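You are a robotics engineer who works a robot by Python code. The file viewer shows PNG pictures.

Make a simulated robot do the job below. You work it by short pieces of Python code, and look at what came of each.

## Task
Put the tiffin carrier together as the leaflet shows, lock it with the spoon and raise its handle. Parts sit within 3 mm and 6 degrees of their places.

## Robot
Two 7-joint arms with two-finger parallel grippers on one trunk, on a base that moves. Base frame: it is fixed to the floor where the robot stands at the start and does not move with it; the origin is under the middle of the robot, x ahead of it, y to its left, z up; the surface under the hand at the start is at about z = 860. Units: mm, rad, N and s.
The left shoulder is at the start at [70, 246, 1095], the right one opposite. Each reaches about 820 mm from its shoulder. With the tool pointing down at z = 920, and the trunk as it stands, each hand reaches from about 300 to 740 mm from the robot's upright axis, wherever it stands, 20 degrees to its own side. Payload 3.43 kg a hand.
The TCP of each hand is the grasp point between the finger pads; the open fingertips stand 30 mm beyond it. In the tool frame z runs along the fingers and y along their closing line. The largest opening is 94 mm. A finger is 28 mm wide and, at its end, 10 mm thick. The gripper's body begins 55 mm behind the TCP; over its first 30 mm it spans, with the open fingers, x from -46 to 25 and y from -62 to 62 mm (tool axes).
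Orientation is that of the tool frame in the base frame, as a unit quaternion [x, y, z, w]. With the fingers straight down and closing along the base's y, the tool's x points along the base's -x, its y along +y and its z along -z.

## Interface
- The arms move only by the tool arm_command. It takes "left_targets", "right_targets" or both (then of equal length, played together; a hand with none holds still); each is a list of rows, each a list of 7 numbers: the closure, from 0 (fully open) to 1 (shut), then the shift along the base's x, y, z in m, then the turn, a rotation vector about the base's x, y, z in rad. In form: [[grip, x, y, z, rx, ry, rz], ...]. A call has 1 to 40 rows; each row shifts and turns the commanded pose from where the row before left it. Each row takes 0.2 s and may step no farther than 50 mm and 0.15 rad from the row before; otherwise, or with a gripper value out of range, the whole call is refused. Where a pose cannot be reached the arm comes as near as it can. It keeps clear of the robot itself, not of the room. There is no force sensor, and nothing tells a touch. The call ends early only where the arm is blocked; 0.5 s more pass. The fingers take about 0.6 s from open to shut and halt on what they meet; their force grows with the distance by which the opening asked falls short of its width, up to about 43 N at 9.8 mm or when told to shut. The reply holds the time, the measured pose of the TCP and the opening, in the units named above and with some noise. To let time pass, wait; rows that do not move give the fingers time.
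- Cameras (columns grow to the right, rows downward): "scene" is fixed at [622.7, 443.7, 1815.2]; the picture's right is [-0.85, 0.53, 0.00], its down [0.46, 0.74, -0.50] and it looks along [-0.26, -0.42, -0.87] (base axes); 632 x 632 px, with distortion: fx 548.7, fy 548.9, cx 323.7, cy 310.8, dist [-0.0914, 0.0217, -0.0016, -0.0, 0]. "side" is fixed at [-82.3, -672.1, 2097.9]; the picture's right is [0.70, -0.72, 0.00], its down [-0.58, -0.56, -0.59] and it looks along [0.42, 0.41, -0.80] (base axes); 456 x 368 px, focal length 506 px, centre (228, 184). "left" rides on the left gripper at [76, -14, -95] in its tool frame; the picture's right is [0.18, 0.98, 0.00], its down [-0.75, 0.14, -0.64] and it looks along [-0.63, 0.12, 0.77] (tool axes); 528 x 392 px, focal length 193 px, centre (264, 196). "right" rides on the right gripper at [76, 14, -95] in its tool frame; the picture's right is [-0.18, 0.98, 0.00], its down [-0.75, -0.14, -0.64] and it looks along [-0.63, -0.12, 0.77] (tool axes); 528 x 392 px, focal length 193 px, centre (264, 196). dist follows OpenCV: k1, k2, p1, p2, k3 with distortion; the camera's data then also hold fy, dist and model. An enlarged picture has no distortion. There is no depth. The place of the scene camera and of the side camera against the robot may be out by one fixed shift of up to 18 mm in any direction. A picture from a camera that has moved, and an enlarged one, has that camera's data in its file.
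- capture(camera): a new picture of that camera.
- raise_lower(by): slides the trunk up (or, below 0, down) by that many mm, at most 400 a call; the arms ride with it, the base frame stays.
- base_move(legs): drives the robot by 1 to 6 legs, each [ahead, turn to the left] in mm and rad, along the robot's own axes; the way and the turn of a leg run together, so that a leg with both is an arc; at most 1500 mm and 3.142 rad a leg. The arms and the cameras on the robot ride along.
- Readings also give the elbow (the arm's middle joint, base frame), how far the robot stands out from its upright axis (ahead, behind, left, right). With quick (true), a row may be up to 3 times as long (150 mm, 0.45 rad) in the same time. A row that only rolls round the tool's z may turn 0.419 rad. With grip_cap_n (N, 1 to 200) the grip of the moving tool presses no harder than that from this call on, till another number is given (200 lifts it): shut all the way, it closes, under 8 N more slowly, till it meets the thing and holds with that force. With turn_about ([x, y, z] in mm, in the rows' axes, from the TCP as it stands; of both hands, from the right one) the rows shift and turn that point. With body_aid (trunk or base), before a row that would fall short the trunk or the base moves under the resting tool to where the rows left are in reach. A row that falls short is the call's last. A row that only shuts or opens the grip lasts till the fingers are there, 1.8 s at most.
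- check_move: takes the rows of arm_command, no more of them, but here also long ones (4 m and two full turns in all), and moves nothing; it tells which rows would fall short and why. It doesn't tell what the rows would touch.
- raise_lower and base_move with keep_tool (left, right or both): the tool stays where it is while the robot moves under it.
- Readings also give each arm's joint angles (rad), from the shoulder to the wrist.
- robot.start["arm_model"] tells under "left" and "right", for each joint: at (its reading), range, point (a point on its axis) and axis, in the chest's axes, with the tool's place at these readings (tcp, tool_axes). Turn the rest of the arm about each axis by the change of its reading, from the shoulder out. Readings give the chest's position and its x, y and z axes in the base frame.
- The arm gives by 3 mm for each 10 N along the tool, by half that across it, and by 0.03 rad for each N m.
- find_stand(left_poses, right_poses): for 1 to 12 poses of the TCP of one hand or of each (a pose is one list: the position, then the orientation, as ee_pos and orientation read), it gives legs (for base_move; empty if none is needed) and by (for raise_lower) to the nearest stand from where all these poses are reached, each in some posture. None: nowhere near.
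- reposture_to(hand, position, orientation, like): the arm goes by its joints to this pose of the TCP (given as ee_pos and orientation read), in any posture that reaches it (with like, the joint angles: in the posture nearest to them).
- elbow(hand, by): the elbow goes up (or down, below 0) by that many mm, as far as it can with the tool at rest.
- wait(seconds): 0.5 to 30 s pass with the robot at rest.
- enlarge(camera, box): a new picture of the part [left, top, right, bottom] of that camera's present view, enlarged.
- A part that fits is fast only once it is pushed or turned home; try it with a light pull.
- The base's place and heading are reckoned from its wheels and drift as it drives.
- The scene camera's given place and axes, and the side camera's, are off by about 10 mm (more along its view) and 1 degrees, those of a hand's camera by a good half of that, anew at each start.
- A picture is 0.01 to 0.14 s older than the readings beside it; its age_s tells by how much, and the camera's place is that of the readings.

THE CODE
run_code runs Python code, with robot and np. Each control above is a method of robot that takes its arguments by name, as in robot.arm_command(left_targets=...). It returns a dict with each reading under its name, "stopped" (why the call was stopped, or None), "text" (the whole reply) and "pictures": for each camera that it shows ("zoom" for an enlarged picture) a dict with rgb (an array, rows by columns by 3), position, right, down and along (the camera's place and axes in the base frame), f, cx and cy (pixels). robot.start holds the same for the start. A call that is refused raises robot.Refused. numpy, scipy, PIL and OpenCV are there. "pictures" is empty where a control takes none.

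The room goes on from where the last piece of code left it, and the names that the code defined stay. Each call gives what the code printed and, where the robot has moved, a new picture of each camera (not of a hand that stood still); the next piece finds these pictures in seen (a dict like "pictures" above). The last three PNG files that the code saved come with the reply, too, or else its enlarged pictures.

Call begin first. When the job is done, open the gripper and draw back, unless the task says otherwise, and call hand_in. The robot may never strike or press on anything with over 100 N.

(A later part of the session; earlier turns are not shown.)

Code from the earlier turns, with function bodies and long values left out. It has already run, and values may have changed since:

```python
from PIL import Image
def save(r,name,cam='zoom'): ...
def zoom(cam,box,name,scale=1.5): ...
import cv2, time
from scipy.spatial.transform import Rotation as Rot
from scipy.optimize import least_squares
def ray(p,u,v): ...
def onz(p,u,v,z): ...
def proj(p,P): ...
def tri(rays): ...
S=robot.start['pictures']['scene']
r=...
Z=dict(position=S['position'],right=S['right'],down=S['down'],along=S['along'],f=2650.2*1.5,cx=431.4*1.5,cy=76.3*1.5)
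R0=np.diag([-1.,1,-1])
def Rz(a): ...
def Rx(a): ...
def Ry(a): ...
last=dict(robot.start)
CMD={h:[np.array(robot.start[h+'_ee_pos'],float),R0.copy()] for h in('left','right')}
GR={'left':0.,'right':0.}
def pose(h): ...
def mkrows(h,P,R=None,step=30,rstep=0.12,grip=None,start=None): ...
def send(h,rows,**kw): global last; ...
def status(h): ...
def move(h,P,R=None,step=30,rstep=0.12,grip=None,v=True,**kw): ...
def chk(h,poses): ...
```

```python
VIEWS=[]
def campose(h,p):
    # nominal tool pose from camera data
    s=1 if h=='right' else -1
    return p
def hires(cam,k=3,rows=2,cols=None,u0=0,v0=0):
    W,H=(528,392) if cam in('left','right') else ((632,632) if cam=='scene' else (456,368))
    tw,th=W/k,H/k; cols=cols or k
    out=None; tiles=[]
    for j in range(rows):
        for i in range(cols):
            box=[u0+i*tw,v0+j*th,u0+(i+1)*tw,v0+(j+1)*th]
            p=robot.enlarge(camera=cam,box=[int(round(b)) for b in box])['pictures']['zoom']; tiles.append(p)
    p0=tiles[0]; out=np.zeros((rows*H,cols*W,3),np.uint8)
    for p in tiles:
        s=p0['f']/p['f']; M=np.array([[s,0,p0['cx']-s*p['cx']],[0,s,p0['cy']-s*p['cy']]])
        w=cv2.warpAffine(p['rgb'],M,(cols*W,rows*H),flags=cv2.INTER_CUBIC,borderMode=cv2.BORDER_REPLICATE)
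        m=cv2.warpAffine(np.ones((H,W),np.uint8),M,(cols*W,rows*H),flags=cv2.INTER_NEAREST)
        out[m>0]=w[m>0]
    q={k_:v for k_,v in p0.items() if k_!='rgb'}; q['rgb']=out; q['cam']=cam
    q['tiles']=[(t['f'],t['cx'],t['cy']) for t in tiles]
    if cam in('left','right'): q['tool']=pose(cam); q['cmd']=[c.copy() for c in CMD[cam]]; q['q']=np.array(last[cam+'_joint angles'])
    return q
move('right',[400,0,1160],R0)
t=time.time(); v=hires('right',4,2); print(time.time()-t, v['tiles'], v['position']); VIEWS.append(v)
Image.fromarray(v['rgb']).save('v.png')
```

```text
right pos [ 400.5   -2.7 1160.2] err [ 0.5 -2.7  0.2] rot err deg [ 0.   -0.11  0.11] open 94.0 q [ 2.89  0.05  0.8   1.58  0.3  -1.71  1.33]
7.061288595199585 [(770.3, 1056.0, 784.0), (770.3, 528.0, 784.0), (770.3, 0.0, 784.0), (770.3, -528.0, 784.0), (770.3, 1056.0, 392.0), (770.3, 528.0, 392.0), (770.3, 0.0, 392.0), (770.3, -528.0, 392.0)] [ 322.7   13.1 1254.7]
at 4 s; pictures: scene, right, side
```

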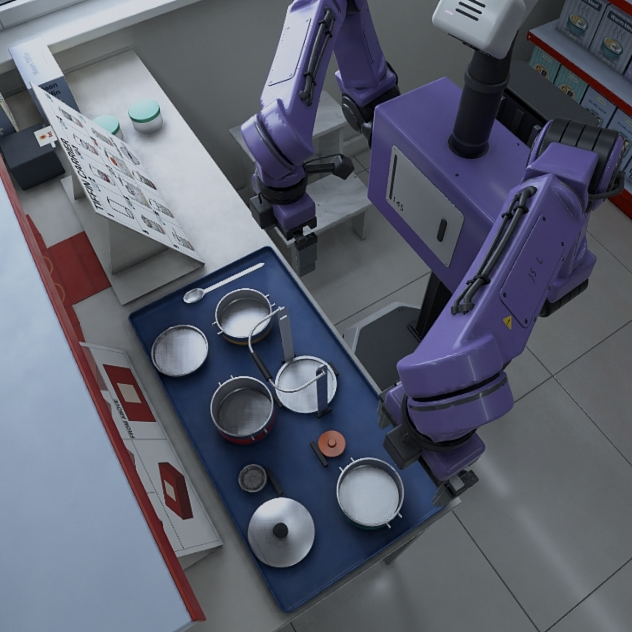

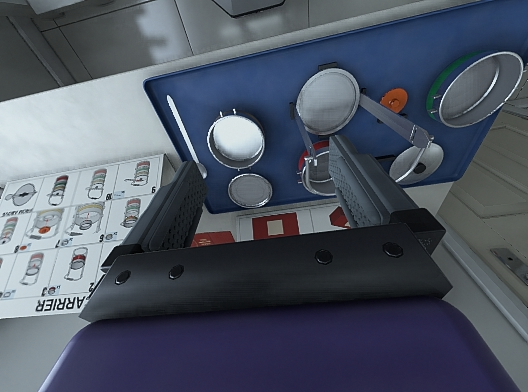

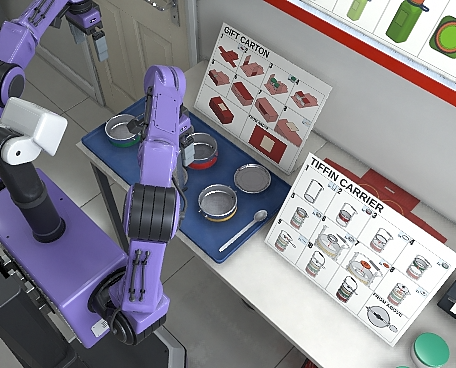

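View /workdir/runs/start0/v.png

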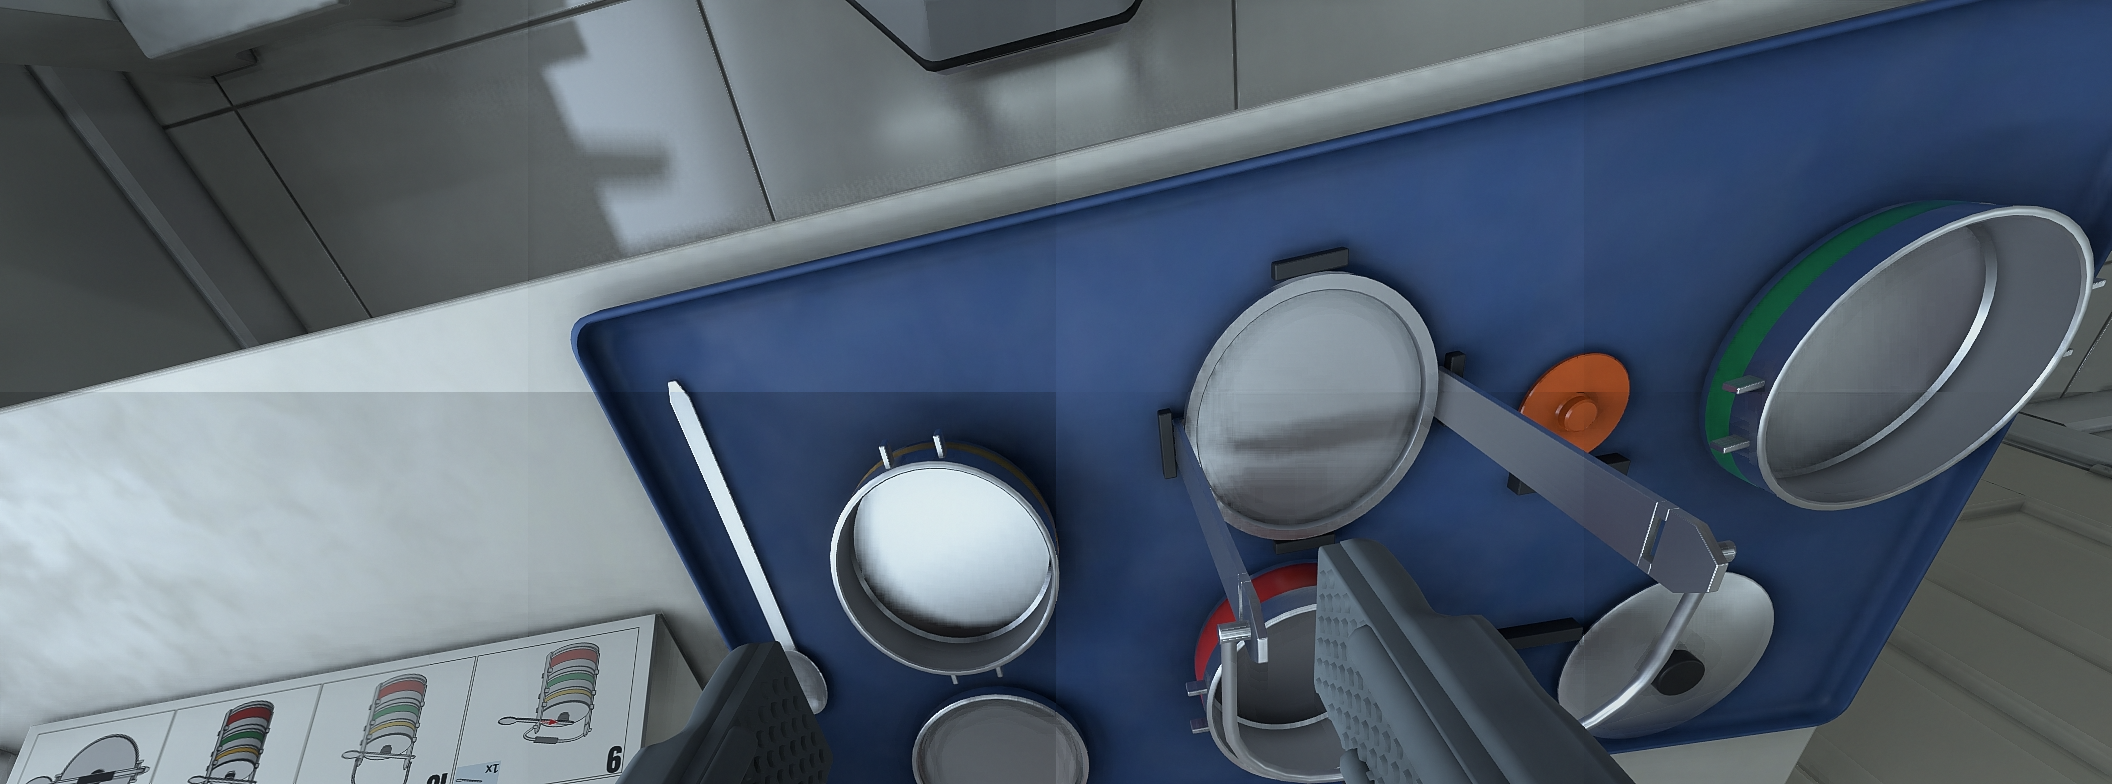

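```python
import pickle
plist=[([490,60,1150],R0),([500,20,1160],Rz(45)@R0),([450,10,1150],Rz(90)@R0),([560,-40,1140],Rz(90)@R0),([520,-100,1140],Rz(90)@Ry(-20)@R0),([500,-60,1140],Ry(20)@R0),([480,60,1150],Rz(-60)@R0)]
r=chk('right',plist)
if 'every row' in r['text']:
    for P,R in plist:
        move('right',P,R); v=hires('right',4,2); VIEWS.append(v); print(v['position']-R@np.array([76,14,-95])-P)
```

```text
every row is in reach
right pos [ 489.8   57.6 1149.7] err [-0.2 -2.4 -0.3] rot err deg [0.   0.23 0.  ] open 94.0 q [ 2.54 -0.19  0.81  1.02  0.31 -1.9   1.39]
[-0.4 -2.1 -0.7]
right pos [ 499.9   19.7 1160.4] err [-0.1 -0.3  0.4] rot err deg [ 0.04 -0.11  0.03] open 94.0 q [ 2.46 -0.01  0.98  1.09  0.11 -1.97  0.69]
[ 1.14 -1.96 -1.2 ]
right pos [ 450.7    7.1 1150.1] err [ 0.7 -2.9  0.1] rot err deg [ 0.16 -0.    0.16] open 94.0 q [ 2.43  0.18  1.2   1.38 -0.08 -1.96  0.11]
[ 0.3 -2.9  0. ]
right pos [ 559.7  -41.3 1140.2] err [-0.3 -1.3  0.2] rot err deg [-0.08  0.08  0.  ] open 94.0 q [ 2.25  0.11  1.12  0.97 -0.11 -2.1  -0.1 ]
[-0.4 -0.2 -1.3]
right pos [ 521.5 -101.7 1138.8] err [ 1.5 -1.7 -1.2] rot err deg [0.04 0.16 0.03] open 94.0 q [ 2.27  0.58  1.24  1.43 -0.22 -1.78 -0.21]
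[ 1.8  -2.19 -0.38]
right pos [ 501.1  -60.5 1139.9] err [ 1.1 -0.5 -0.1] rot err deg [ 0.09  0.04 -0.13] open 94.0 q [ 2.43  0.    0.68  1.01  0.63 -2.33  1.45]
[ 2.02 -0.5   0.34]
right pos [ 481.5   60.1 1150.3] err [1.5 0.1 0.3] rot err deg [ 0.    0.   -0.16] open 94.0 q [ 2.62 -0.23  0.71  1.07  0.41 -1.86  2.37]
[ 1.08 -0.72 -1.  ]
at 18 s; pictures: scene, right, side, 104_zoom.png, 105_zoom.png, 106_zoom.png
```

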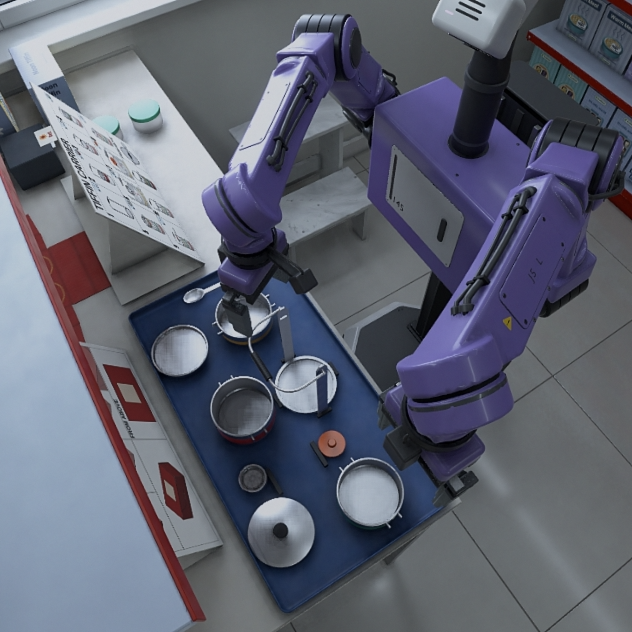

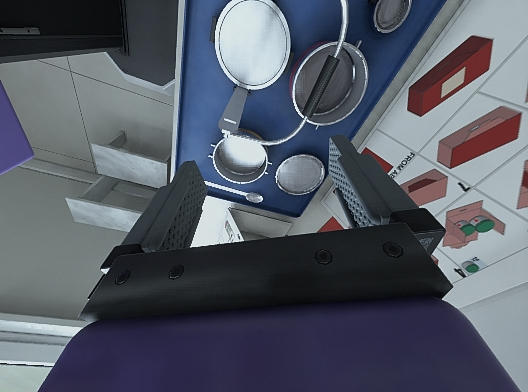

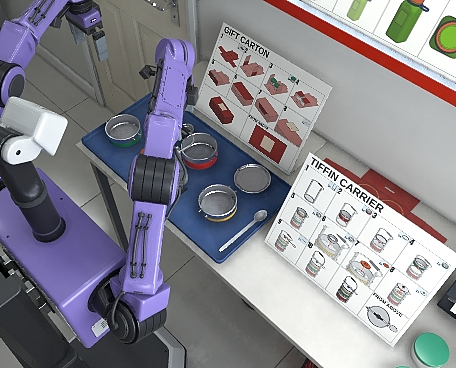

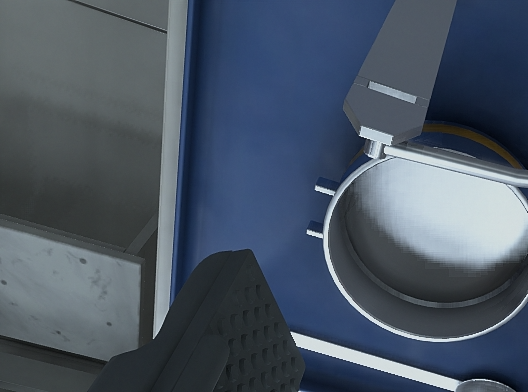

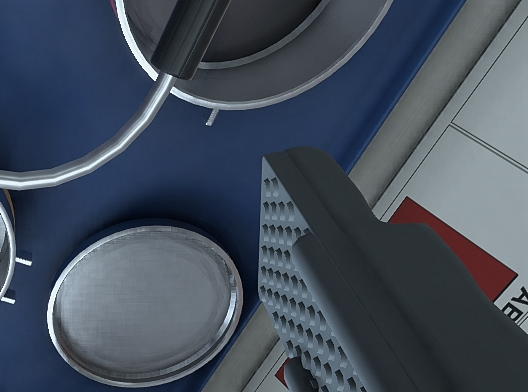

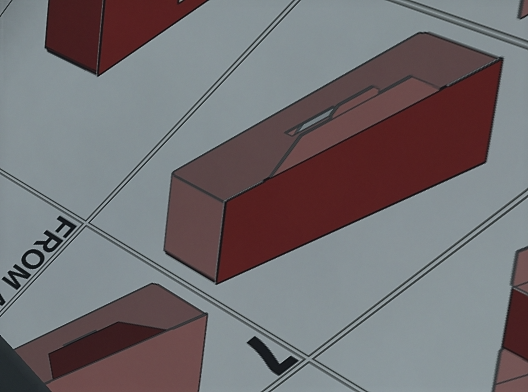

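```python
for i,v in enumerate(VIEWS): Image.fromarray(v['rgb']).save(f'view{i}.jpg',quality=93)
pickle.dump(VIEWS,open('views.pkl','wb'))
```

```text
at 18 s; pictures: none, as the robot has not moved
```

View /workdir/runs/start0/view1.jpg

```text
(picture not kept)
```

View /workdir/runs/start0/view3.jpg

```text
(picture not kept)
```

View /workdir/runs/start0/view4.jpg

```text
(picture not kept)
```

View /workdir/runs/start0/view7.jpg

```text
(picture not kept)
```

View /workdir/runs/start0/view2.jpg

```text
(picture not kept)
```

View /workdir/runs/start0/view5.jpg

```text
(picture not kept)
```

View /workdir/runs/start0/view6.jpg

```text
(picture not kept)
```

```python
OBS={
'Ya':{0:(882,448),1:(642,237),3:(1107,60),4:(1445,174),5:(1342,107),6:(1005,390),7:(835,625)},
'Yb':{0:(936,436),1:(705,222),3:(1117,156),4:(1435,261),5:(1332,196),6:(1063,378),7:(843,580)},
'Yc':{0:(955,683),1:(779,556),2:(786,305),3:(748,146),4:(1082,252),5:(962,194),6:(1054,682),7:(1070,693)},
'Yd':{0:(1000,677),1:(829,547),2:(845,345),3:(777,233),4:(1092,329),5:(980,272),6:(1107,674),7:(1087,655)},
'U1':{0:(1263,650),2:(1297,411),3:(1094,681),6:(1548,325),7:(903,527)},
'U2':{0:(1718,578),1:(1586,216),2:(1593,666)},
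'tip':{0:(672,381),1:(402,167),6:(797,351)},
'b1':{3:(369,344),4:(666,428),5:(547,372)},'b2':{3:(439,450),4:(713,525),5:(616,459)},'b3':{3:(352,485),4:(643,564),5:(557,519)},'b4':{3:(261,374),4:(585,463),5:(477,434)},
'r1':{3:(327,212),4:(643,306),5:(490,238),2:(651,599)},'r2':{3:(528,526),4:(774,593),5:(690,511),2:(867,706),7:(1463,589)},'r3':{3:(389,592),4:(667,664),5:(604,607),7:(1574,666)},'r4':{3:(109,249),4:(483,355),5:(345,352),2:(585,706)},
}
def camR(p): return np.stack([p['right'],p['down'],p['along']],1)
def orth(M): 
    U,_,Vt=np.linalg.svd(M); return U@Vt
# nominal mount rotation
MR={'right':orth(np.mean([v['cmd'][1].T@camR(v) for v in VIEWS],0))}
MP={'right':np.array([76.,14,-95]),'left':np.array([76.,-14,-95])}
print(MR['right'].round(4).tolist())
print([ (v['tool'][1].T@(v['position']-v['tool'][0])).round(1).tolist() for v in VIEWS])
def toolpose(v,src):
    h=v['cam']
    if src=='cmd': return v['cmd'][0],v['cmd'][1]
    if src=='read': return v['tool']
    R=orth(camR(v))@MR[h].T
    return v['position']-R@MP[h],R
def mkcam(v,P,R,X):
    h=v['cam']; Rc=R@Rot.from_rotvec(X[3:6]).as_matrix()@MR[h]
    return dict(position=P+R@(MP[h]+X[:3]),right=Rc[:,0],down=Rc[:,1],along=Rc[:,2],f=v['f'],cx=v['cx'],cy=v['cy'])
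names=list(OBS)
for src in('cmd','read','cam'):
    TP=[toolpose(v,src) for v in VIEWS]
    P0=np.array([tri([ray(VIEWS[i],*uv) for i,uv in OBS[n].items()])[0] for n in names])
    def res(x):
        cams=[mkcam(v,*TP[i],x[:6]) for i,v in enumerate(VIEWS)]
        pts=x[6:].reshape(-1,3)
        return np.concatenate([proj(cams[i],pts[k])[0]-uv for k,n in enumerate(names) for i,uv in OBS[n].items()])
    s=least_squares(res,np.r_[np.zeros(6),P0.ravel()],x_scale='jac')
    print(src,'rms',np.sqrt(np.mean(s.fun**2)),'X',s.x[:3],np.degrees(s.x[3:6])); print(dict(zip(names[:7],s.x[6:].reshape(-1,3).round(1).tolist())))
```

```text
[[-0.1845, -0.753, -0.6317], [0.9828, -0.142, -0.1178], [-0.001, -0.6425, 0.7662]]
[[77.6, 16.0, -94.7], [76.6, 14.3, -94.3], [76.1, 11.9, -93.5], [75.7, 14.6, -95.1], [75.0, 14.2, -93.4], [76.1, 13.9, -96.0], [75.4, 14.1, -95.6], [75.5, 13.0, -93.7]]
cmd rms 1.7258282291142109 X [-2.01  0.6  -3.44] [ 0.04  0.07 -0.28]
{'Ya': [414.7, -81.2, 899.5], 'Yb': [414.6, -56.1, 899.6], 'Yc': [540.8, -81.7, 898.5], 'Yd': [540.9, -56.5, 898.6], 'U1': [445.5, 51.5, 1066.0], 'U2': [445.2, 171.7, 1066.5], 'tip': [378.3, -174.2, 868.8]}
read rms 1.6812780485958843 X [-3.23 -0.21  0.24] [ 0.02  0.04 -0.48]
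{'Ya': [416.4, -82.1, 899.7], 'Yb': [416.2, -57.2, 899.6], 'Yc': [541.5, -81.8, 898.0], 'Yd': [541.4, -56.9, 898.2], 'U1': [446.8, 50.1, 1063.5], 'U2': [445.2, 166.9, 1066.4], 'tip': [380.4, -172.6, 872.9]}
cam rms 1.2518604543312168 X [-2.95  0.59  5.18] [-0.03 -0.03 -0.1 ]
{'Ya': [415.6, -81.2, 895.7], 'Yb': [415.5, -56.5, 895.5], 'Yc': [540.1, -82.0, 894.5], 'Yd': [540.2, -57.2, 894.5], 'U1': [446.5, 50.3, 1058.0], 'U2': [446.4, 169.6, 1057.9], 'tip': [378.4, -174.2, 863.0]}
at 18 s; pictures: none, as the robot has not moved
```

```python
from scipy.ndimage import map_coordinates, gaussian_filter
XH={'right':np.r_[-2.95,0.59,5.18,np.radians([-0.03,-0.03,-0.1])]}
def cal(v,X=None,d=None):
    P,R=toolpose(v,'cam')
    if d is not None: P=P+d[:3]; R=Rot.from_rotvec(d[3:]).as_matrix()@R
    c=mkcam(v,P,R,XH[v['cam']] if X is None else X); c['rgb']=v['rgb']; return c
def circ(C,n=120,a=None):
    a=np.linspace(0,2*np.pi,n,endpoint=False) if a is None else a
    return np.stack([C[0]+C[3]*np.cos(a),C[1]+C[3]*np.sin(a),C[2]+0*a],1)
def circ_img(c,C,a,rho):
    Pw=circ(C,a=a); u=proj(c,Pw); t=proj(c,circ(C,a=a+1e-3))-u; t/=np.linalg.norm(t,axis=1)[:,None]
    n=np.stack([t[:,1],-t[:,0]],1); ce=proj(c,C[:3])[0]; n*=np.sign(((u-ce)*n).sum(1))[:,None]
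    # silhouette offset of a bead of radius rho
    if rho:
        d=Pw-c['position']; d/=np.linalg.norm(d,axis=1)[:,None]
        T=np.stack([-np.sin(a),np.cos(a),0*a],1); m=np.cross(d,T); m/=np.linalg.norm(m,axis=1)[:,None]
        u2=proj(c,Pw+m*rho); u=u+n*np.abs(((u2-u)*n).sum(1))[:,None]
    return u,n
def edges(c,C,rho,w=6,n=120,blue=True):
    a=np.linspace(0,2*np.pi,n,endpoint=False); u,nn=circ_img(c,C,a,rho)
    im=c['rgb'].astype(np.float32); H,W=im.shape[:2]
    s=np.arange(-w-4,w+4.01,0.25); out=[]
    for k in range(n):
        pts=u[k]+s[:,None]*nn[k]
        if pts.min()<2 or pts[:,0].max()>W-3 or pts[:,1].max()>H-3: continue
        Rr=map_coordinates(im[...,0],[pts[:,1]-.5,pts[:,0]-.5],order=1); B=map_coordinates(im[...,2],[pts[:,1]-.5,pts[:,0]-.5],order=1)
        g=-np.gradient(gaussian_filter(Rr,2.5)); g[:16]=0; g[-16:]=0
        bl=(B-Rr)/(B+Rr+10)
        cand=[j for j in range(16,len(s)-16) if g[j]>=g[j-1] and g[j]>g[j+1] and g[j]>1.5 and (not blue or (bl[j+12:j+16].mean()>0.22 and bl[j-12:j-6].mean()<0.17))]
        if not cand: continue
        j=max(cand,key=lambda j:g[j]); out.append((a[k],*pts[j]))
    return np.array(out).reshape(-1,3)
cams=[cal(v) for v in VIEWS]
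# initial circles from picked outline points
def fitcirc(picks,C0,rho=0):
    def f(C):
        r=[]
        for c,uv in picks:
            P=onz(c,*uv,C[2]); r.append(np.hypot(*(P[:2]-C[:2]))-C[3]-rho)
        return r
    s=least_squares(f,C0); return s.x,np.abs(s.fun).max()
c=cams
CI={}
CI['base'],e=fitcirc([(c[1],(1018,205)),(c[1],(1175,10)),(c[1],(1314,170)),(c[1],(1160,379)),(c[7],(861,150)),(c[7],(1161,180)),(c[7],(1030,358)),(c[3],(985,567)),(c[3],(1207,565)),(c[3],(1115,465)),(c[6],(1490,231)),(c[6],(1445,527))],[446,110,868,56]);print(e)
CI['yellow'],e=fitcirc([(c[6],(933,533)),(c[6],(1186,530)),(c[6],(1060,401)),(c[6],(1065,666)),(c[4],(1290,44)),(c[4],(1245,423)),(c[4],(1424,200)),(c[7],(851,620)),(c[7],(965,733)),(c[7],(1072,640))],[478,-69,900,54],1.3);print(e)
CI['red'],e=fitcirc([(c[1],(1190,438)),(c[1],(1180,674)),(c[1],(1313,530)),(c[2],(1002,615)),(c[2],(1231,610)),(c[2],(1115,720)),(c[2],(1112,513)),(c[5],(899,612)),(c[5],(1106,612)),(c[5],(1000,688)),(c[7],(1473,300)),(c[7],(1295,502))],[570,100,915,54],1.3);print(e)
CI['plate'],e=fitcirc([(c[4],(748,270)),(c[4],(1031,305)),(c[4],(872,124)),(c[4],(910,453)),(c[2],(621,420)),(c[2],(866,480)),(c[2],(775,574)),(c[7],(1103,705)),(c[7],(1299,690)),(c[7],(1215,618)),(c[1],(835,579))],[616,-74,875,54],1.3);print(e)
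CI['green'],e=fitcirc([(c[0],(1757,455)),(c[0],(1840,510)),(c[0],(2025,206)),(c[0],(2094,275)),(c[1],(1785,317)),(c[1],(1692,235)),(c[2],(1711,650)),(c[2],(1635,598)),(c[6],(2000,355))],[461,338,905,54],1.3);print(e)
print(CI)
```

```text
0.9308042822703939
0.5539733093762933
0.5238425263899955
0.5985858803979867
1.5119359753826955
{'base': array([446.6 , 108.87, 869.27,  56.86]), 'yellow': array([478.01, -69.04, 900.2 ,  53.48]), 'red': array([570.16, 102.72, 917.04,  53.42]), 'plate': array([616.23, -75.54, 877.5 ,  53.3 ]), 'green': array([463.03, 341.52, 904.79,  53.79])}
at 18 s; pictures: none, as the robot has not moved
```

```python
move('right',[480,-200,1150],R0)
plist=[([470,300,1150],R0),([560,240,1140],Ry(20)@R0),([490,130,1150],R0),([500,200,1160],Rz(-45)@R0),([470,220,1150],Rz(-90)@R0),([560,330,1120],Rz(-90)@Ry(25)@R0),([540,360,1100],Rz(-90)@Ry(-15)@R0),([520,260,1140],Rz(60)@R0)]
r=chk('left',plist)
if 'every row' in r['text']:
    for P,R in plist:
        move('left',P,R); v=hires('left',4,2); VIEWS.append(v); print(v['position']-R@np.array([76,-14,-95])-P)
for i,v in enumerate(VIEWS): Image.fromarray(v['rgb']).save(f'view{i}.jpg',quality=93)
Image.new('RGB',(8,8)).save('n.png')
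```

```text
right pos [ 480.5 -202.8 1149. ] err [ 0.5 -2.8 -1. ] rot err deg [0.   0.   0.23] open 94.0 q [ 2.71  0.55  0.73  1.59 -0.07 -1.9   1.23]
every row is in reach
left pos [ 471.   300.  1148.9] err [ 1.   0.  -1.1] rot err deg [0. 0. 0.] open 93.9 q [ 2.94 -0.23 -0.35  1.63  0.8  -1.68  0.15]
[ 0.6 -1.2 -2.2]
left pos [ 560.   239.7 1139.4] err [ 0.  -0.3 -0.6] rot err deg [-0.09 -0.08  0.13] open 93.9 q [ 2.38 -0.09 -0.16  0.81  1.14 -2.5   0.93]
[-0.08 -0.9  -1.96]
left pos [ 489.4  130.6 1148.9] err [-0.6  0.6 -1.1] rot err deg [0.11 0.   0.11] open 93.9 q [ 2.92 -0.17  0.17  1.5   0.63 -1.68  0.69]
[-1.3 -0.7 -1.2]
left pos [ 500.3  201.2 1158.4] err [ 0.3  1.2 -1.6] rot err deg [-0.06  0.15 -0.18] open 93.9 q [ 2.88  0.1   0.23  1.48  0.37 -1.73 -0.04]
[ 0.64  0.66 -2.7 ]
left pos [ 469.8  221.1 1149.1] err [-0.2  1.1 -0.9] rot err deg [-0.08 -0.24 -0.  ] open 93.9 q [ 2.94  0.35  0.38  1.65  0.12 -1.71 -0.67]
[-0.5  0.6 -1.7]
left pos [ 560.7  331.8 1120.1] err [0.7 1.8 0.1] rot err deg [-0.17  0.11  0.27] open 93.9 q [ 2.65  0.21  0.23  1.33 -0.18 -1.76 -0.79]
[ 0.    1.77 -1.72]
left pos [ 540.4  360.4 1100.6] err [0.4 0.4 0.6] rot err deg [-0.11 -0.02 -0.16] open 93.9 q [ 2.66  0.65  0.3   1.31  0.09 -1.76 -0.98]
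[ 1.    1.4  -1.89]
left pos [ 520.   261.4 1139. ] err [ 0.   1.4 -1. ] rot err deg [0.26 0.02 0.  ] open 93.9 q [ 2.82 -0.14 -0.18  1.45  0.69 -1.67  1.39]
[-0.02  0.52 -3.9 ]
at 37 s; pictures: scene, right, left, side, n.png
```

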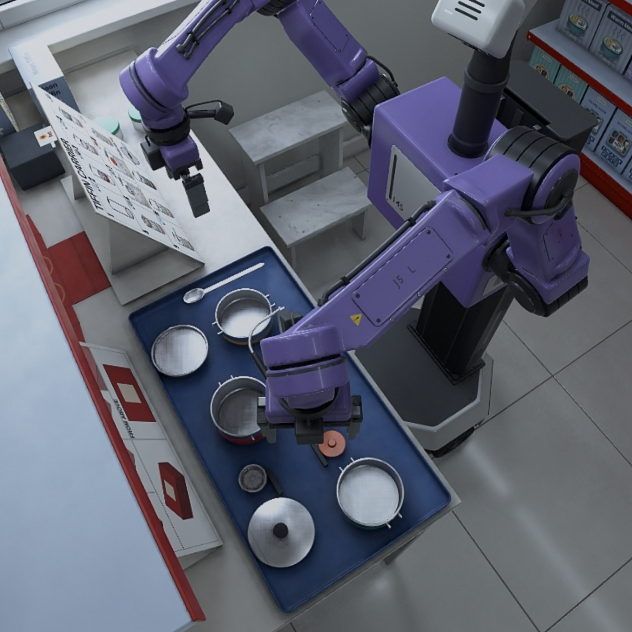

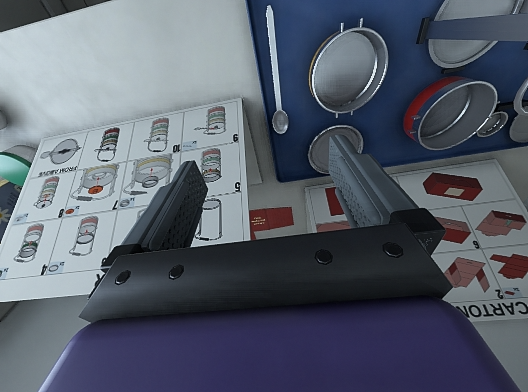

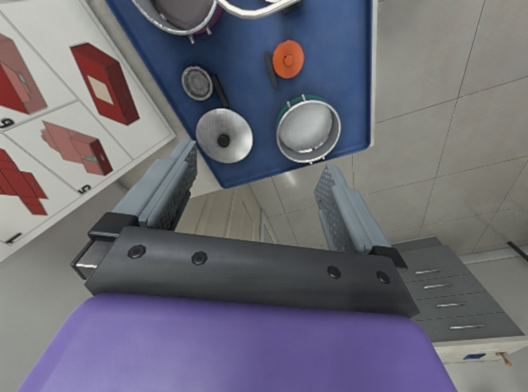

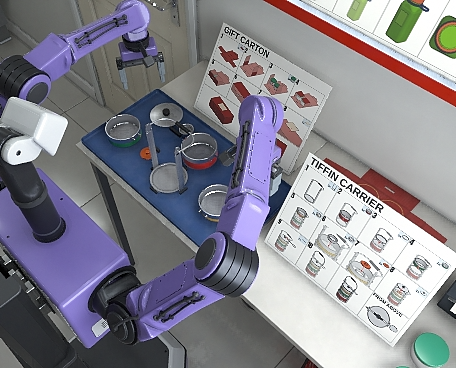

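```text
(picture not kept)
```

View /workdir/runs/start0/view9.jpg

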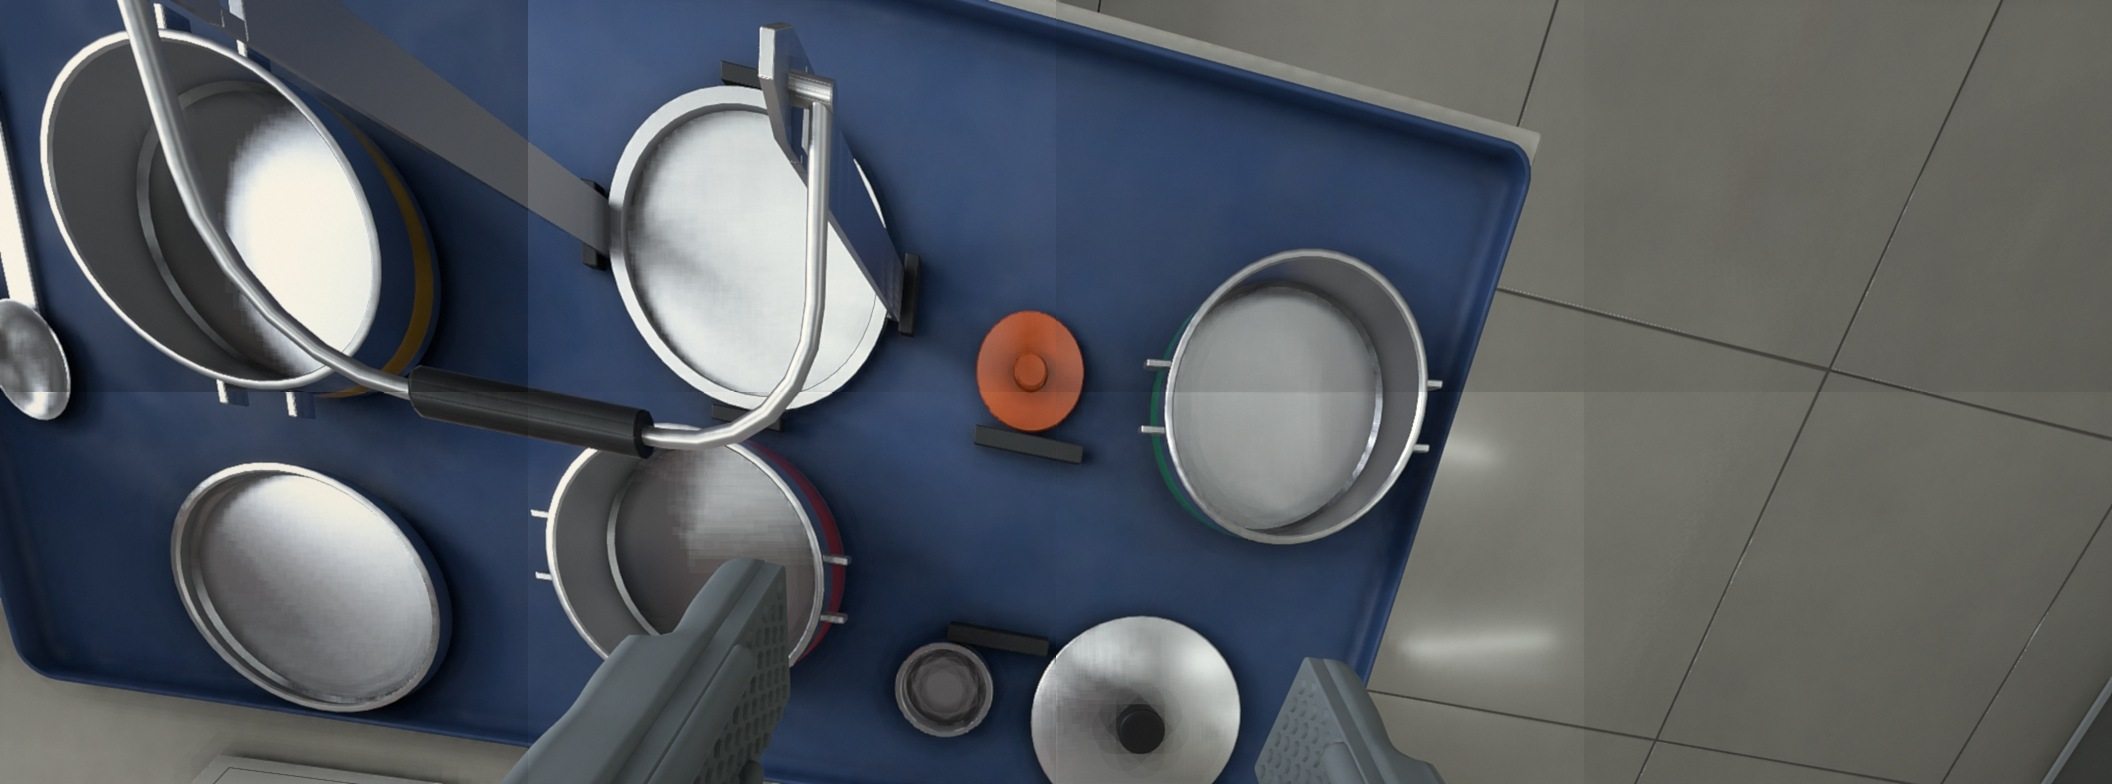

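View /workdir/runs/start0/view13.jpg

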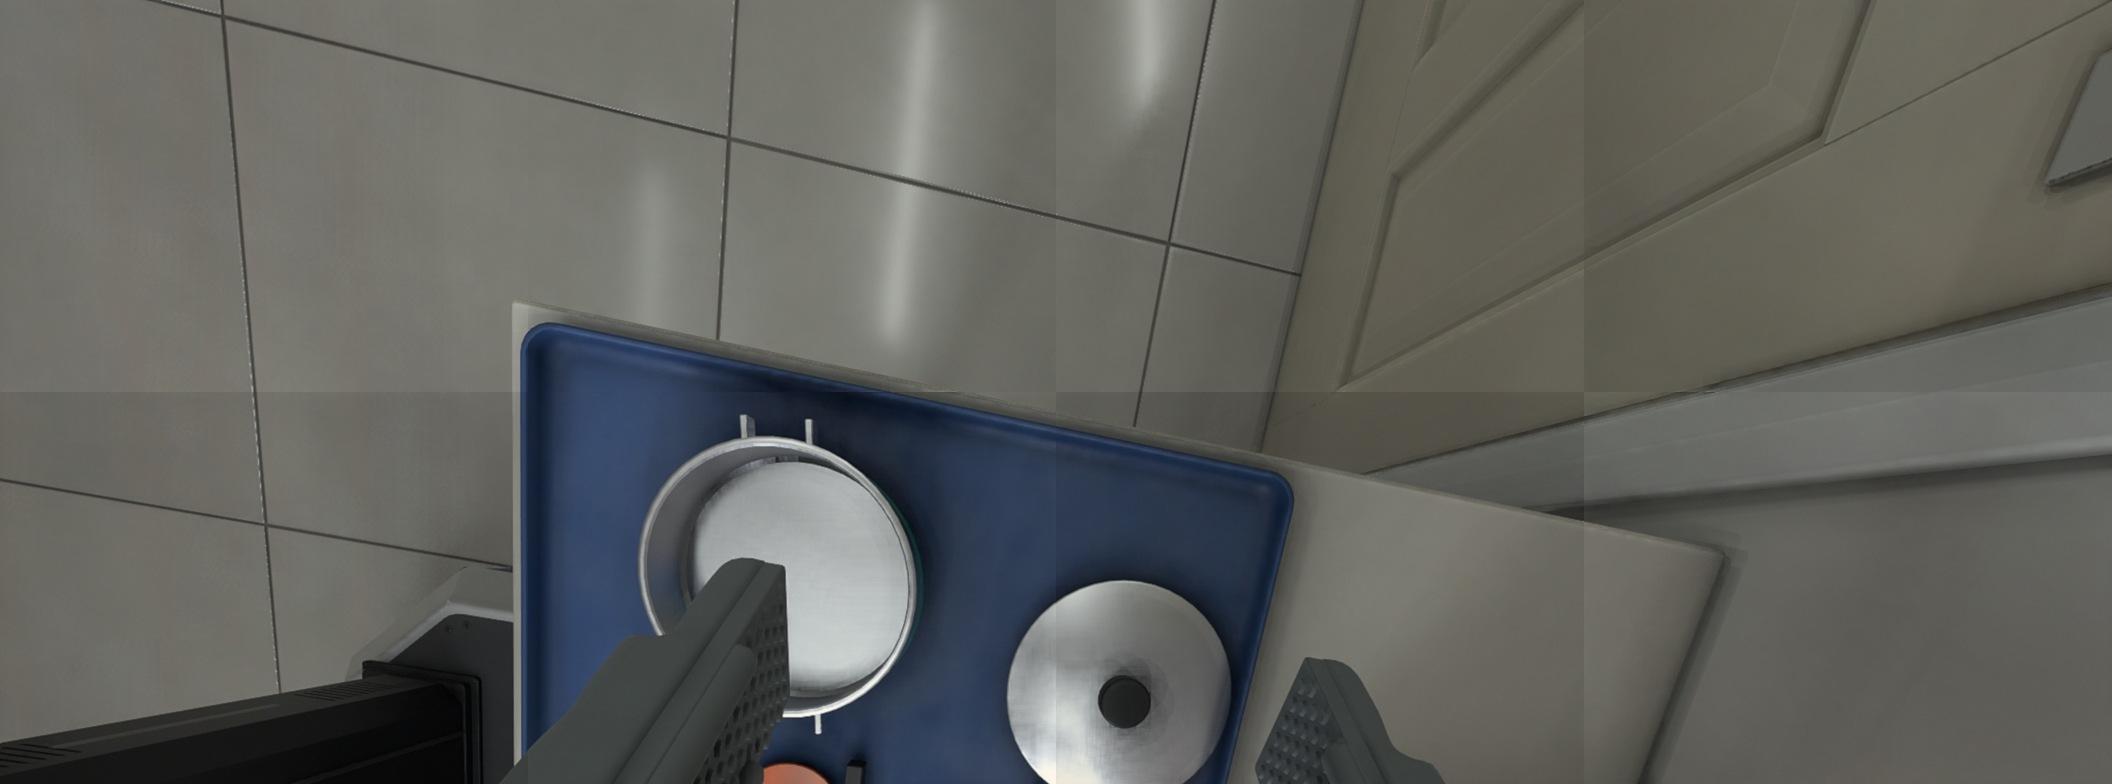

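View /workdir/runs/start0/view14.jpg

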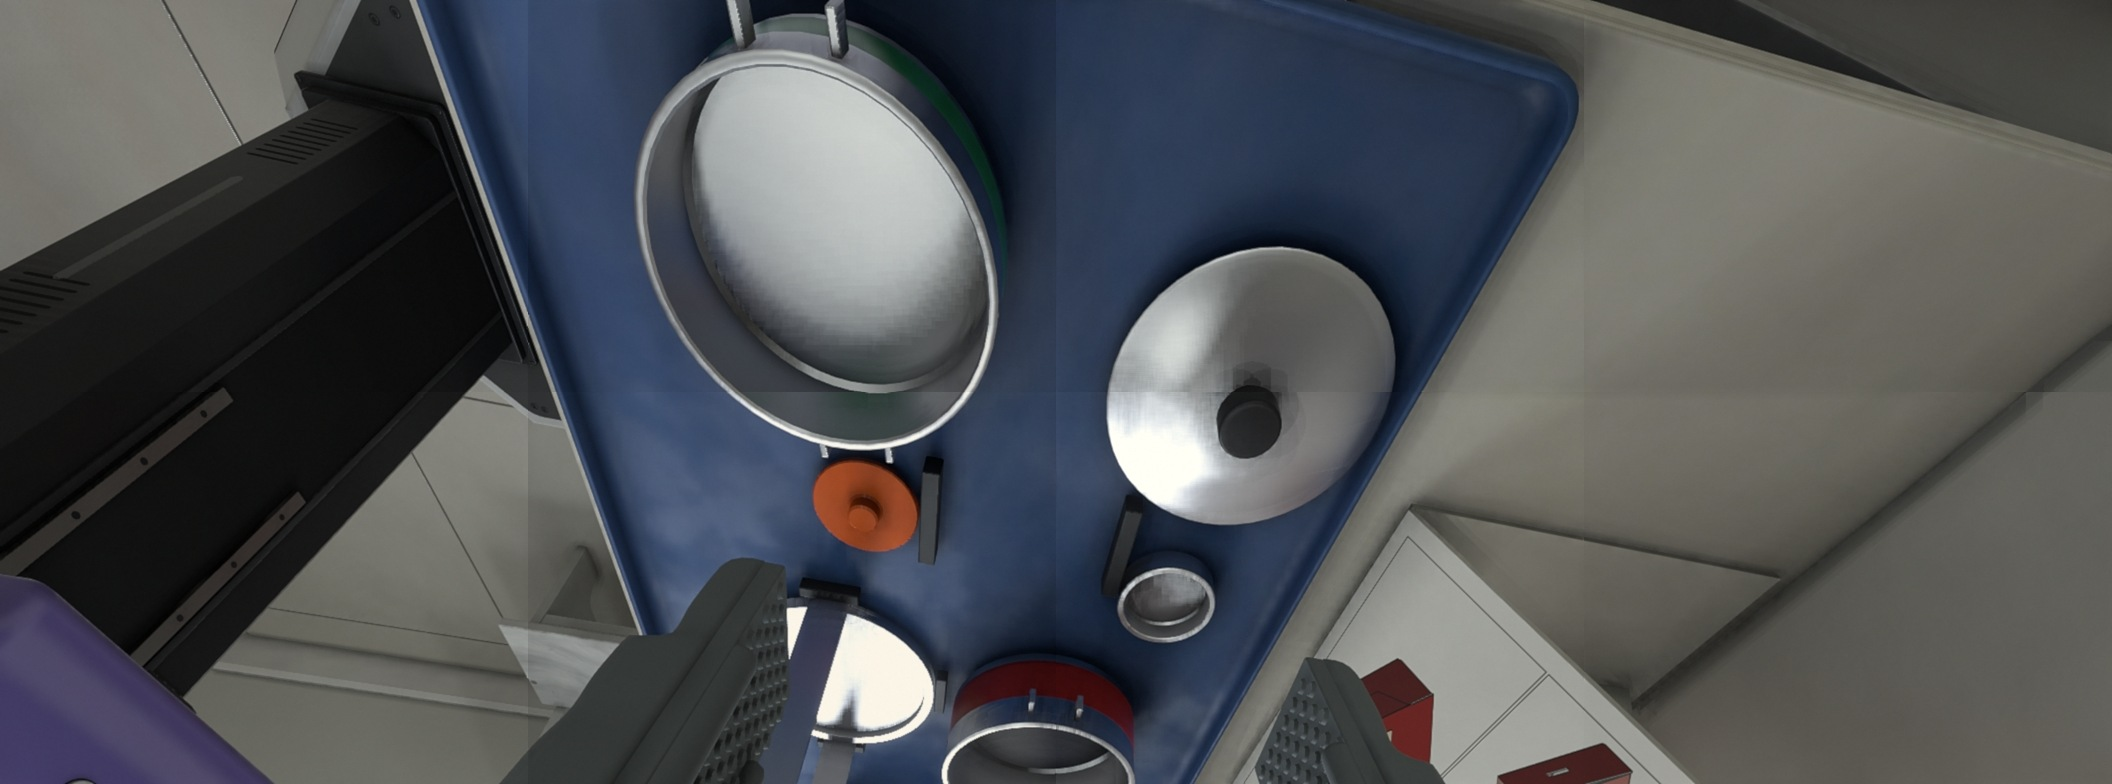

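View /workdir/runs/start0/view15.jpg

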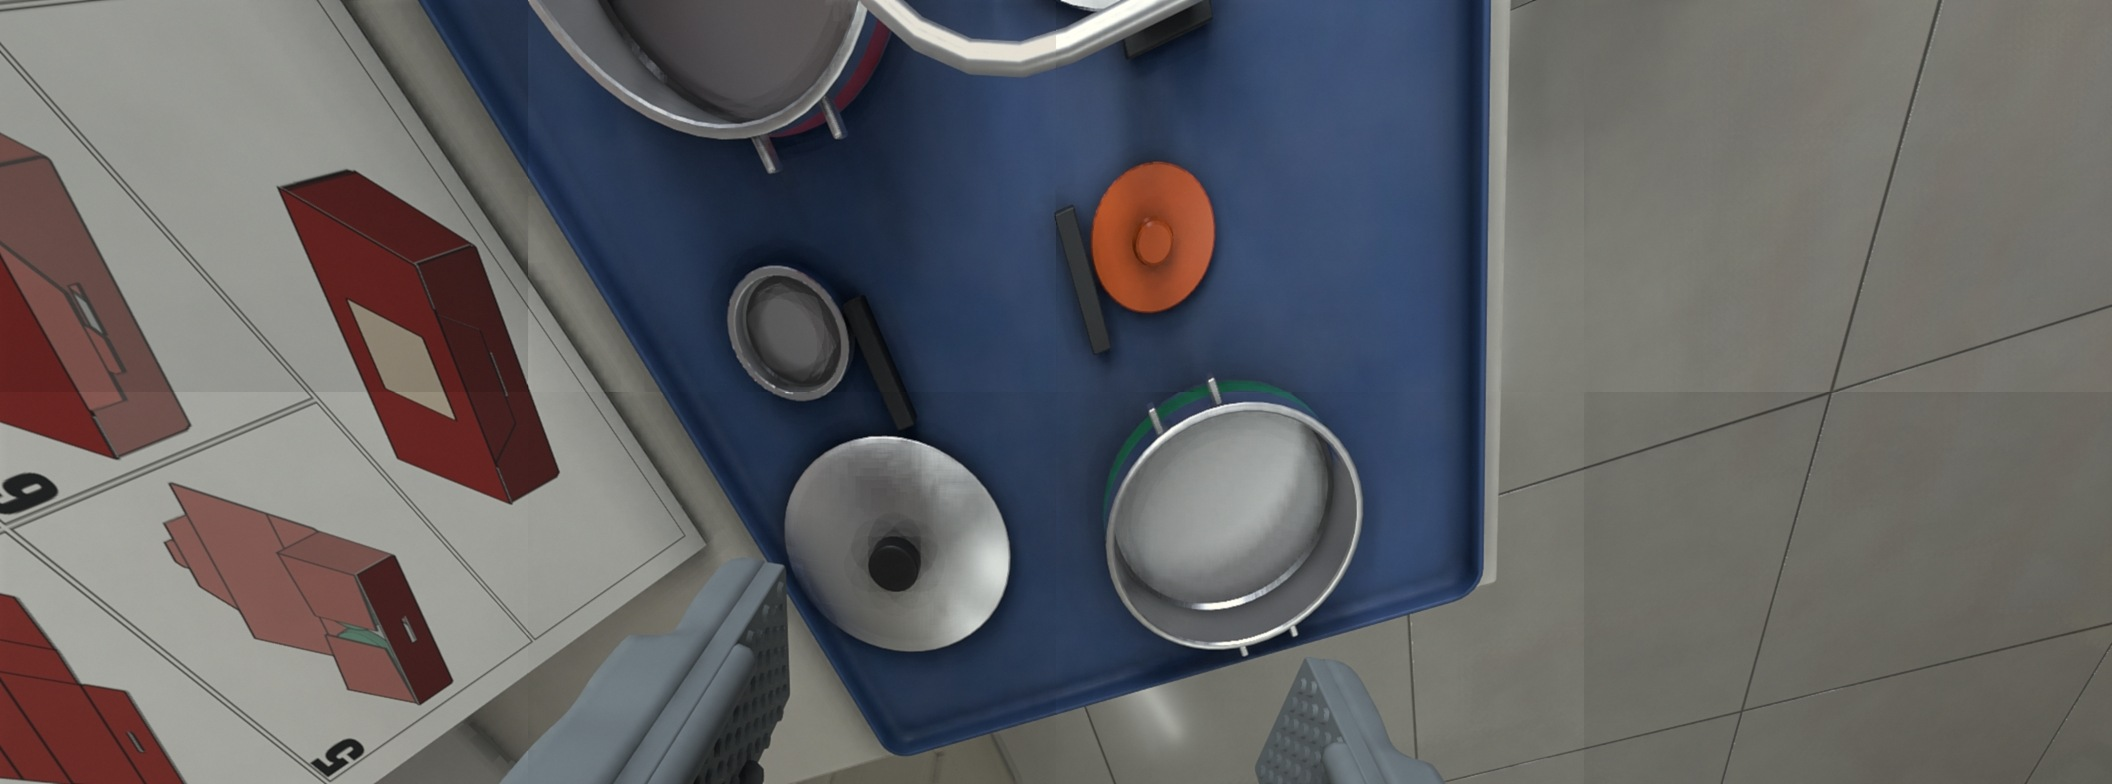

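```python
pickle.dump(VIEWS,open('views.pkl','wb'))
MR['left']=orth(np.mean([v['cmd'][1].T@camR(v) for v in VIEWS[8:]],0)); print(MR['left'].round(4).tolist())
# symmetric nominal mounts
def nominal(h):
    s=1 if h=='right' else -1
    al=np.array([-0.6315,-0.1175*s,0.7664]); al/=np.linalg.norm(al); rt=np.array([-0.1829*s,0.9831,0]); rt-=al*(rt@al); rt/=np.linalg.norm(rt)
    return np.stack([rt,np.cross(al,rt),al],1)
print([np.degrees(Rot.from_matrix(MR[h]@nominal(h).T).as_rotvec()) for h in MR])
MR={h:nominal(h) for h in MR}
OBS.update({'Ga':{9:(1147,362),15:(1212,379),14:(824,458),0:(1727,389),1:(1662,154),6:(1955,321)},
 'Gb':{9:(1141,429),15:(1151,409),14:(890,463),13:(818,733),0:(1719,446),1:(1650,237),6:(1953,391)},
 'Gc':{9:(1442,383),15:(1295,636),13:(743,416)},'Gd':{9:(1429,448),15:(1245,656),13:(808,420),14:(829,2)},
 'Ra':{9:(531,513),3:(821,520),4:(1086,589),5:(997,519),1:(1044,561),2:(1019,533)},
 'Rb':{9:(536,575),3:(768,529),4:(1031,599),5:(945,529),1:(1055,611),2:(991,575),7:(1267,517)},
 'Rc':{9:(848,561),15:(838,137),14:(1032,698),1:(1329,509)},'Rd':{9:(845,619),15:(771,171),14:(1080,704),7:(1442,163)},
 'oknob':{9:(1030,374),14:(863,518),15:(1154,244),6:(1768,378),0:(1583,411)},
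 'lknob':{9:(1141,734),13:(1124,704),14:(1249,429),15:(891,567),1:(1624,552),6:(1935,702)}})
OBS['U2'][9]=(767,53)
names=list(OBS)
XH['left']=np.zeros(6)
cams=[cal(v) for v in VIEWS]; c=cams
CI['lid'],e=fitcirc([(c[1],(1660,423)),(c[1],(1730,485)),(c[1],(1486,572)),(c[1],(1560,638)),(c[6],(1945,576)),(c[6],(2037,650)),(c[6],(1776,720)),(c[0],(1774,615)),(c[0],(1558,695))],[615,312,868,54]);print(e)
CI['cup'],e=fitcirc([(c[6],(1741,715)),(c[6],(1632,738)),(c[6],(1700,677)),(c[6],(1675,773)),(c[7],(1540,132)),(c[7],(1495,70)),(c[2],(1171,737)),(c[2],(1251,737)),(c[2],(1208,769))],[615,212,878,23],1);print(e)
CI['olid'],e=fitcirc([(c[6],(1815,355)),(c[6],(1692,400)),(c[6],(1740,442)),(c[0],(1597,353)),(c[0],(1630,387)),(c[1],(1502,126)),(c[5],(1157,665)),(c[5],(1190,689))],[466,230,866,24]);print(e)
print(CI)
RHO=dict(base=0,yellow=1.3,red=1.3,plate=1.3,green=1.3,lid=0.5,cup=1.0,olid=0.5)
FING={'right':[((14,47,30),(1319,546)),((-14,47,30),(1316,690)),((14,-47,30),(778,642)),((-14,-47,30),(833,760))],
      'left':[((14,-47,30),(784,566)),((-14,-47,30),(789,697)),((14,47,30),(1306,659)),((-14,47,30),(1255,768))]}
PT={n:tri([ray(cams[i],*uv) for i,uv in OBS[n].items()])[0] for n in names}
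DV=np.zeros((len(VIEWS),6))
def BA(w,useedges=True,sp=0.6,sr=0.1):
    global DV,PT
    cams=[cal(v,d=DV[i]) for i,v in enumerate(VIEWS)]
    cn=list(CI); E={}
    if useedges:
        for i,c in enumerate(cams):
            for n in cn:
                if n=='olid': continue
                e=edges(c,CI[n],RHO[n],w=w,n=72)
                if len(e)>8: E[i,n]=e
    nv=len(VIEWS)
    x0=np.r_[XH['right'],XH['left'],DV.ravel(),np.concatenate([PT[n] for n in names]),np.concatenate([CI[n] for n in cn])]
    o1=12+6*nv;o2=o1+3*len(names)
    def res(x,parts=False):
        X={'right':x[:6],'left':x[6:12]}; dv=x[12:o1].reshape(-1,6); pts=x[o1:o2].reshape(-1,3); Cs=dict(zip(cn,x[o2:].reshape(-1,4)))
        cams=[cal(v,X[v['cam']],dv[i]) for i,v in enumerate(VIEWS)]
        r1=np.concatenate([proj(cams[i],pts[k])[0]-uv for k,n in enumerate(names) for i,uv in OBS[n].items()])
        r2=[np.zeros(1)]
        for (i,n),e in E.items():
            u,nn=circ_img(cams[i],Cs[n],e[:,0],RHO[n]); r2.append(((e[:,1:]-u)*nn).sum(1))
        r2=np.concatenate(r2)
        if parts: return r1,r2
        r3=(dv/np.r_[[sp]*3,[np.radians(sr)]*3]).ravel()
        r4=np.concatenate([(Cs[n]-CI[n])*0.01 for n in cn])
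        return np.r_[r1/1.2,r2/1.5,r3,r4]
    s=least_squares(res,x0,x_scale='jac',loss='soft_l1',max_nfev=12)
    x=s.x; XH['right']=x[:6];XH['left']=x[6:12];DV=x[12:o1].reshape(-1,6);PT=dict(zip(names,x[o1:o2].reshape(-1,3)))
    for n,C in zip(cn,x[o2:].reshape(-1,4)): CI[n]=C
    r1,r2=res(x,True); print('pts rms',np.sqrt(np.mean(r1**2)),'edge med',np.median(np.abs(r2)),len(r2),'dv',DV[:,:3].std(0),np.degrees(DV[:,3:]).std(0))
    for h in XH: print(h,XH[h][:3],np.degrees(XH[h][3:]))
t=time.time(); BA(6,False); BA(6); print(time.time()-t)
```

```text
[[0.1843, -0.7526, -0.6321], [0.9829, 0.141, 0.1187], [-0.0002, -0.6432, 0.7657]]
[array([-0.05, -0.03,  0.09]), array([-0.02, -0.06, -0.08])]
1.158467655853542
0.5345833779694686
0.9337595447496199
{'base': array([446.6 , 108.87, 869.27,  56.86]), 'yellow': array([478.01, -69.04, 900.2 ,  53.48]), 'red': array([570.16, 102.72, 917.04,  53.42]), 'plate': array([616.23, -75.54, 877.5 ,  53.3 ]), 'green': array([463.03, 341.52, 904.79,  53.79]), 'lid': array([615.44, 310.85, 869.47,  54.54]), 'cup': array([613.88, 211.17, 875.75,  22.94]), 'olid': array([466.06, 229.92, 867.72,  24.18])}
pts rms 0.9187359055873 edge med 0.0 1 dv [0.35 0.3  0.24] [0.03 0.05 0.04]
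right [-2.66  0.39  3.09] [-0.07 -0.05  0.04]
left [4.92 1.29 1.24] [-0.1  -0.65 -0.35]
pts rms 1.0906892044210859 edge med 0.21777004351493223 4380 dv [0.48 0.38 0.56] [0.06 0.05 0.06]
right [-2.75  0.61  3.  ] [-0.03  0.    0.06]
left [ 2.67  2.9  -0.23] [ 0.14 -0.25 -0.13]
75.46259260177612
at 37 s; pictures: none, as the robot has not moved
```

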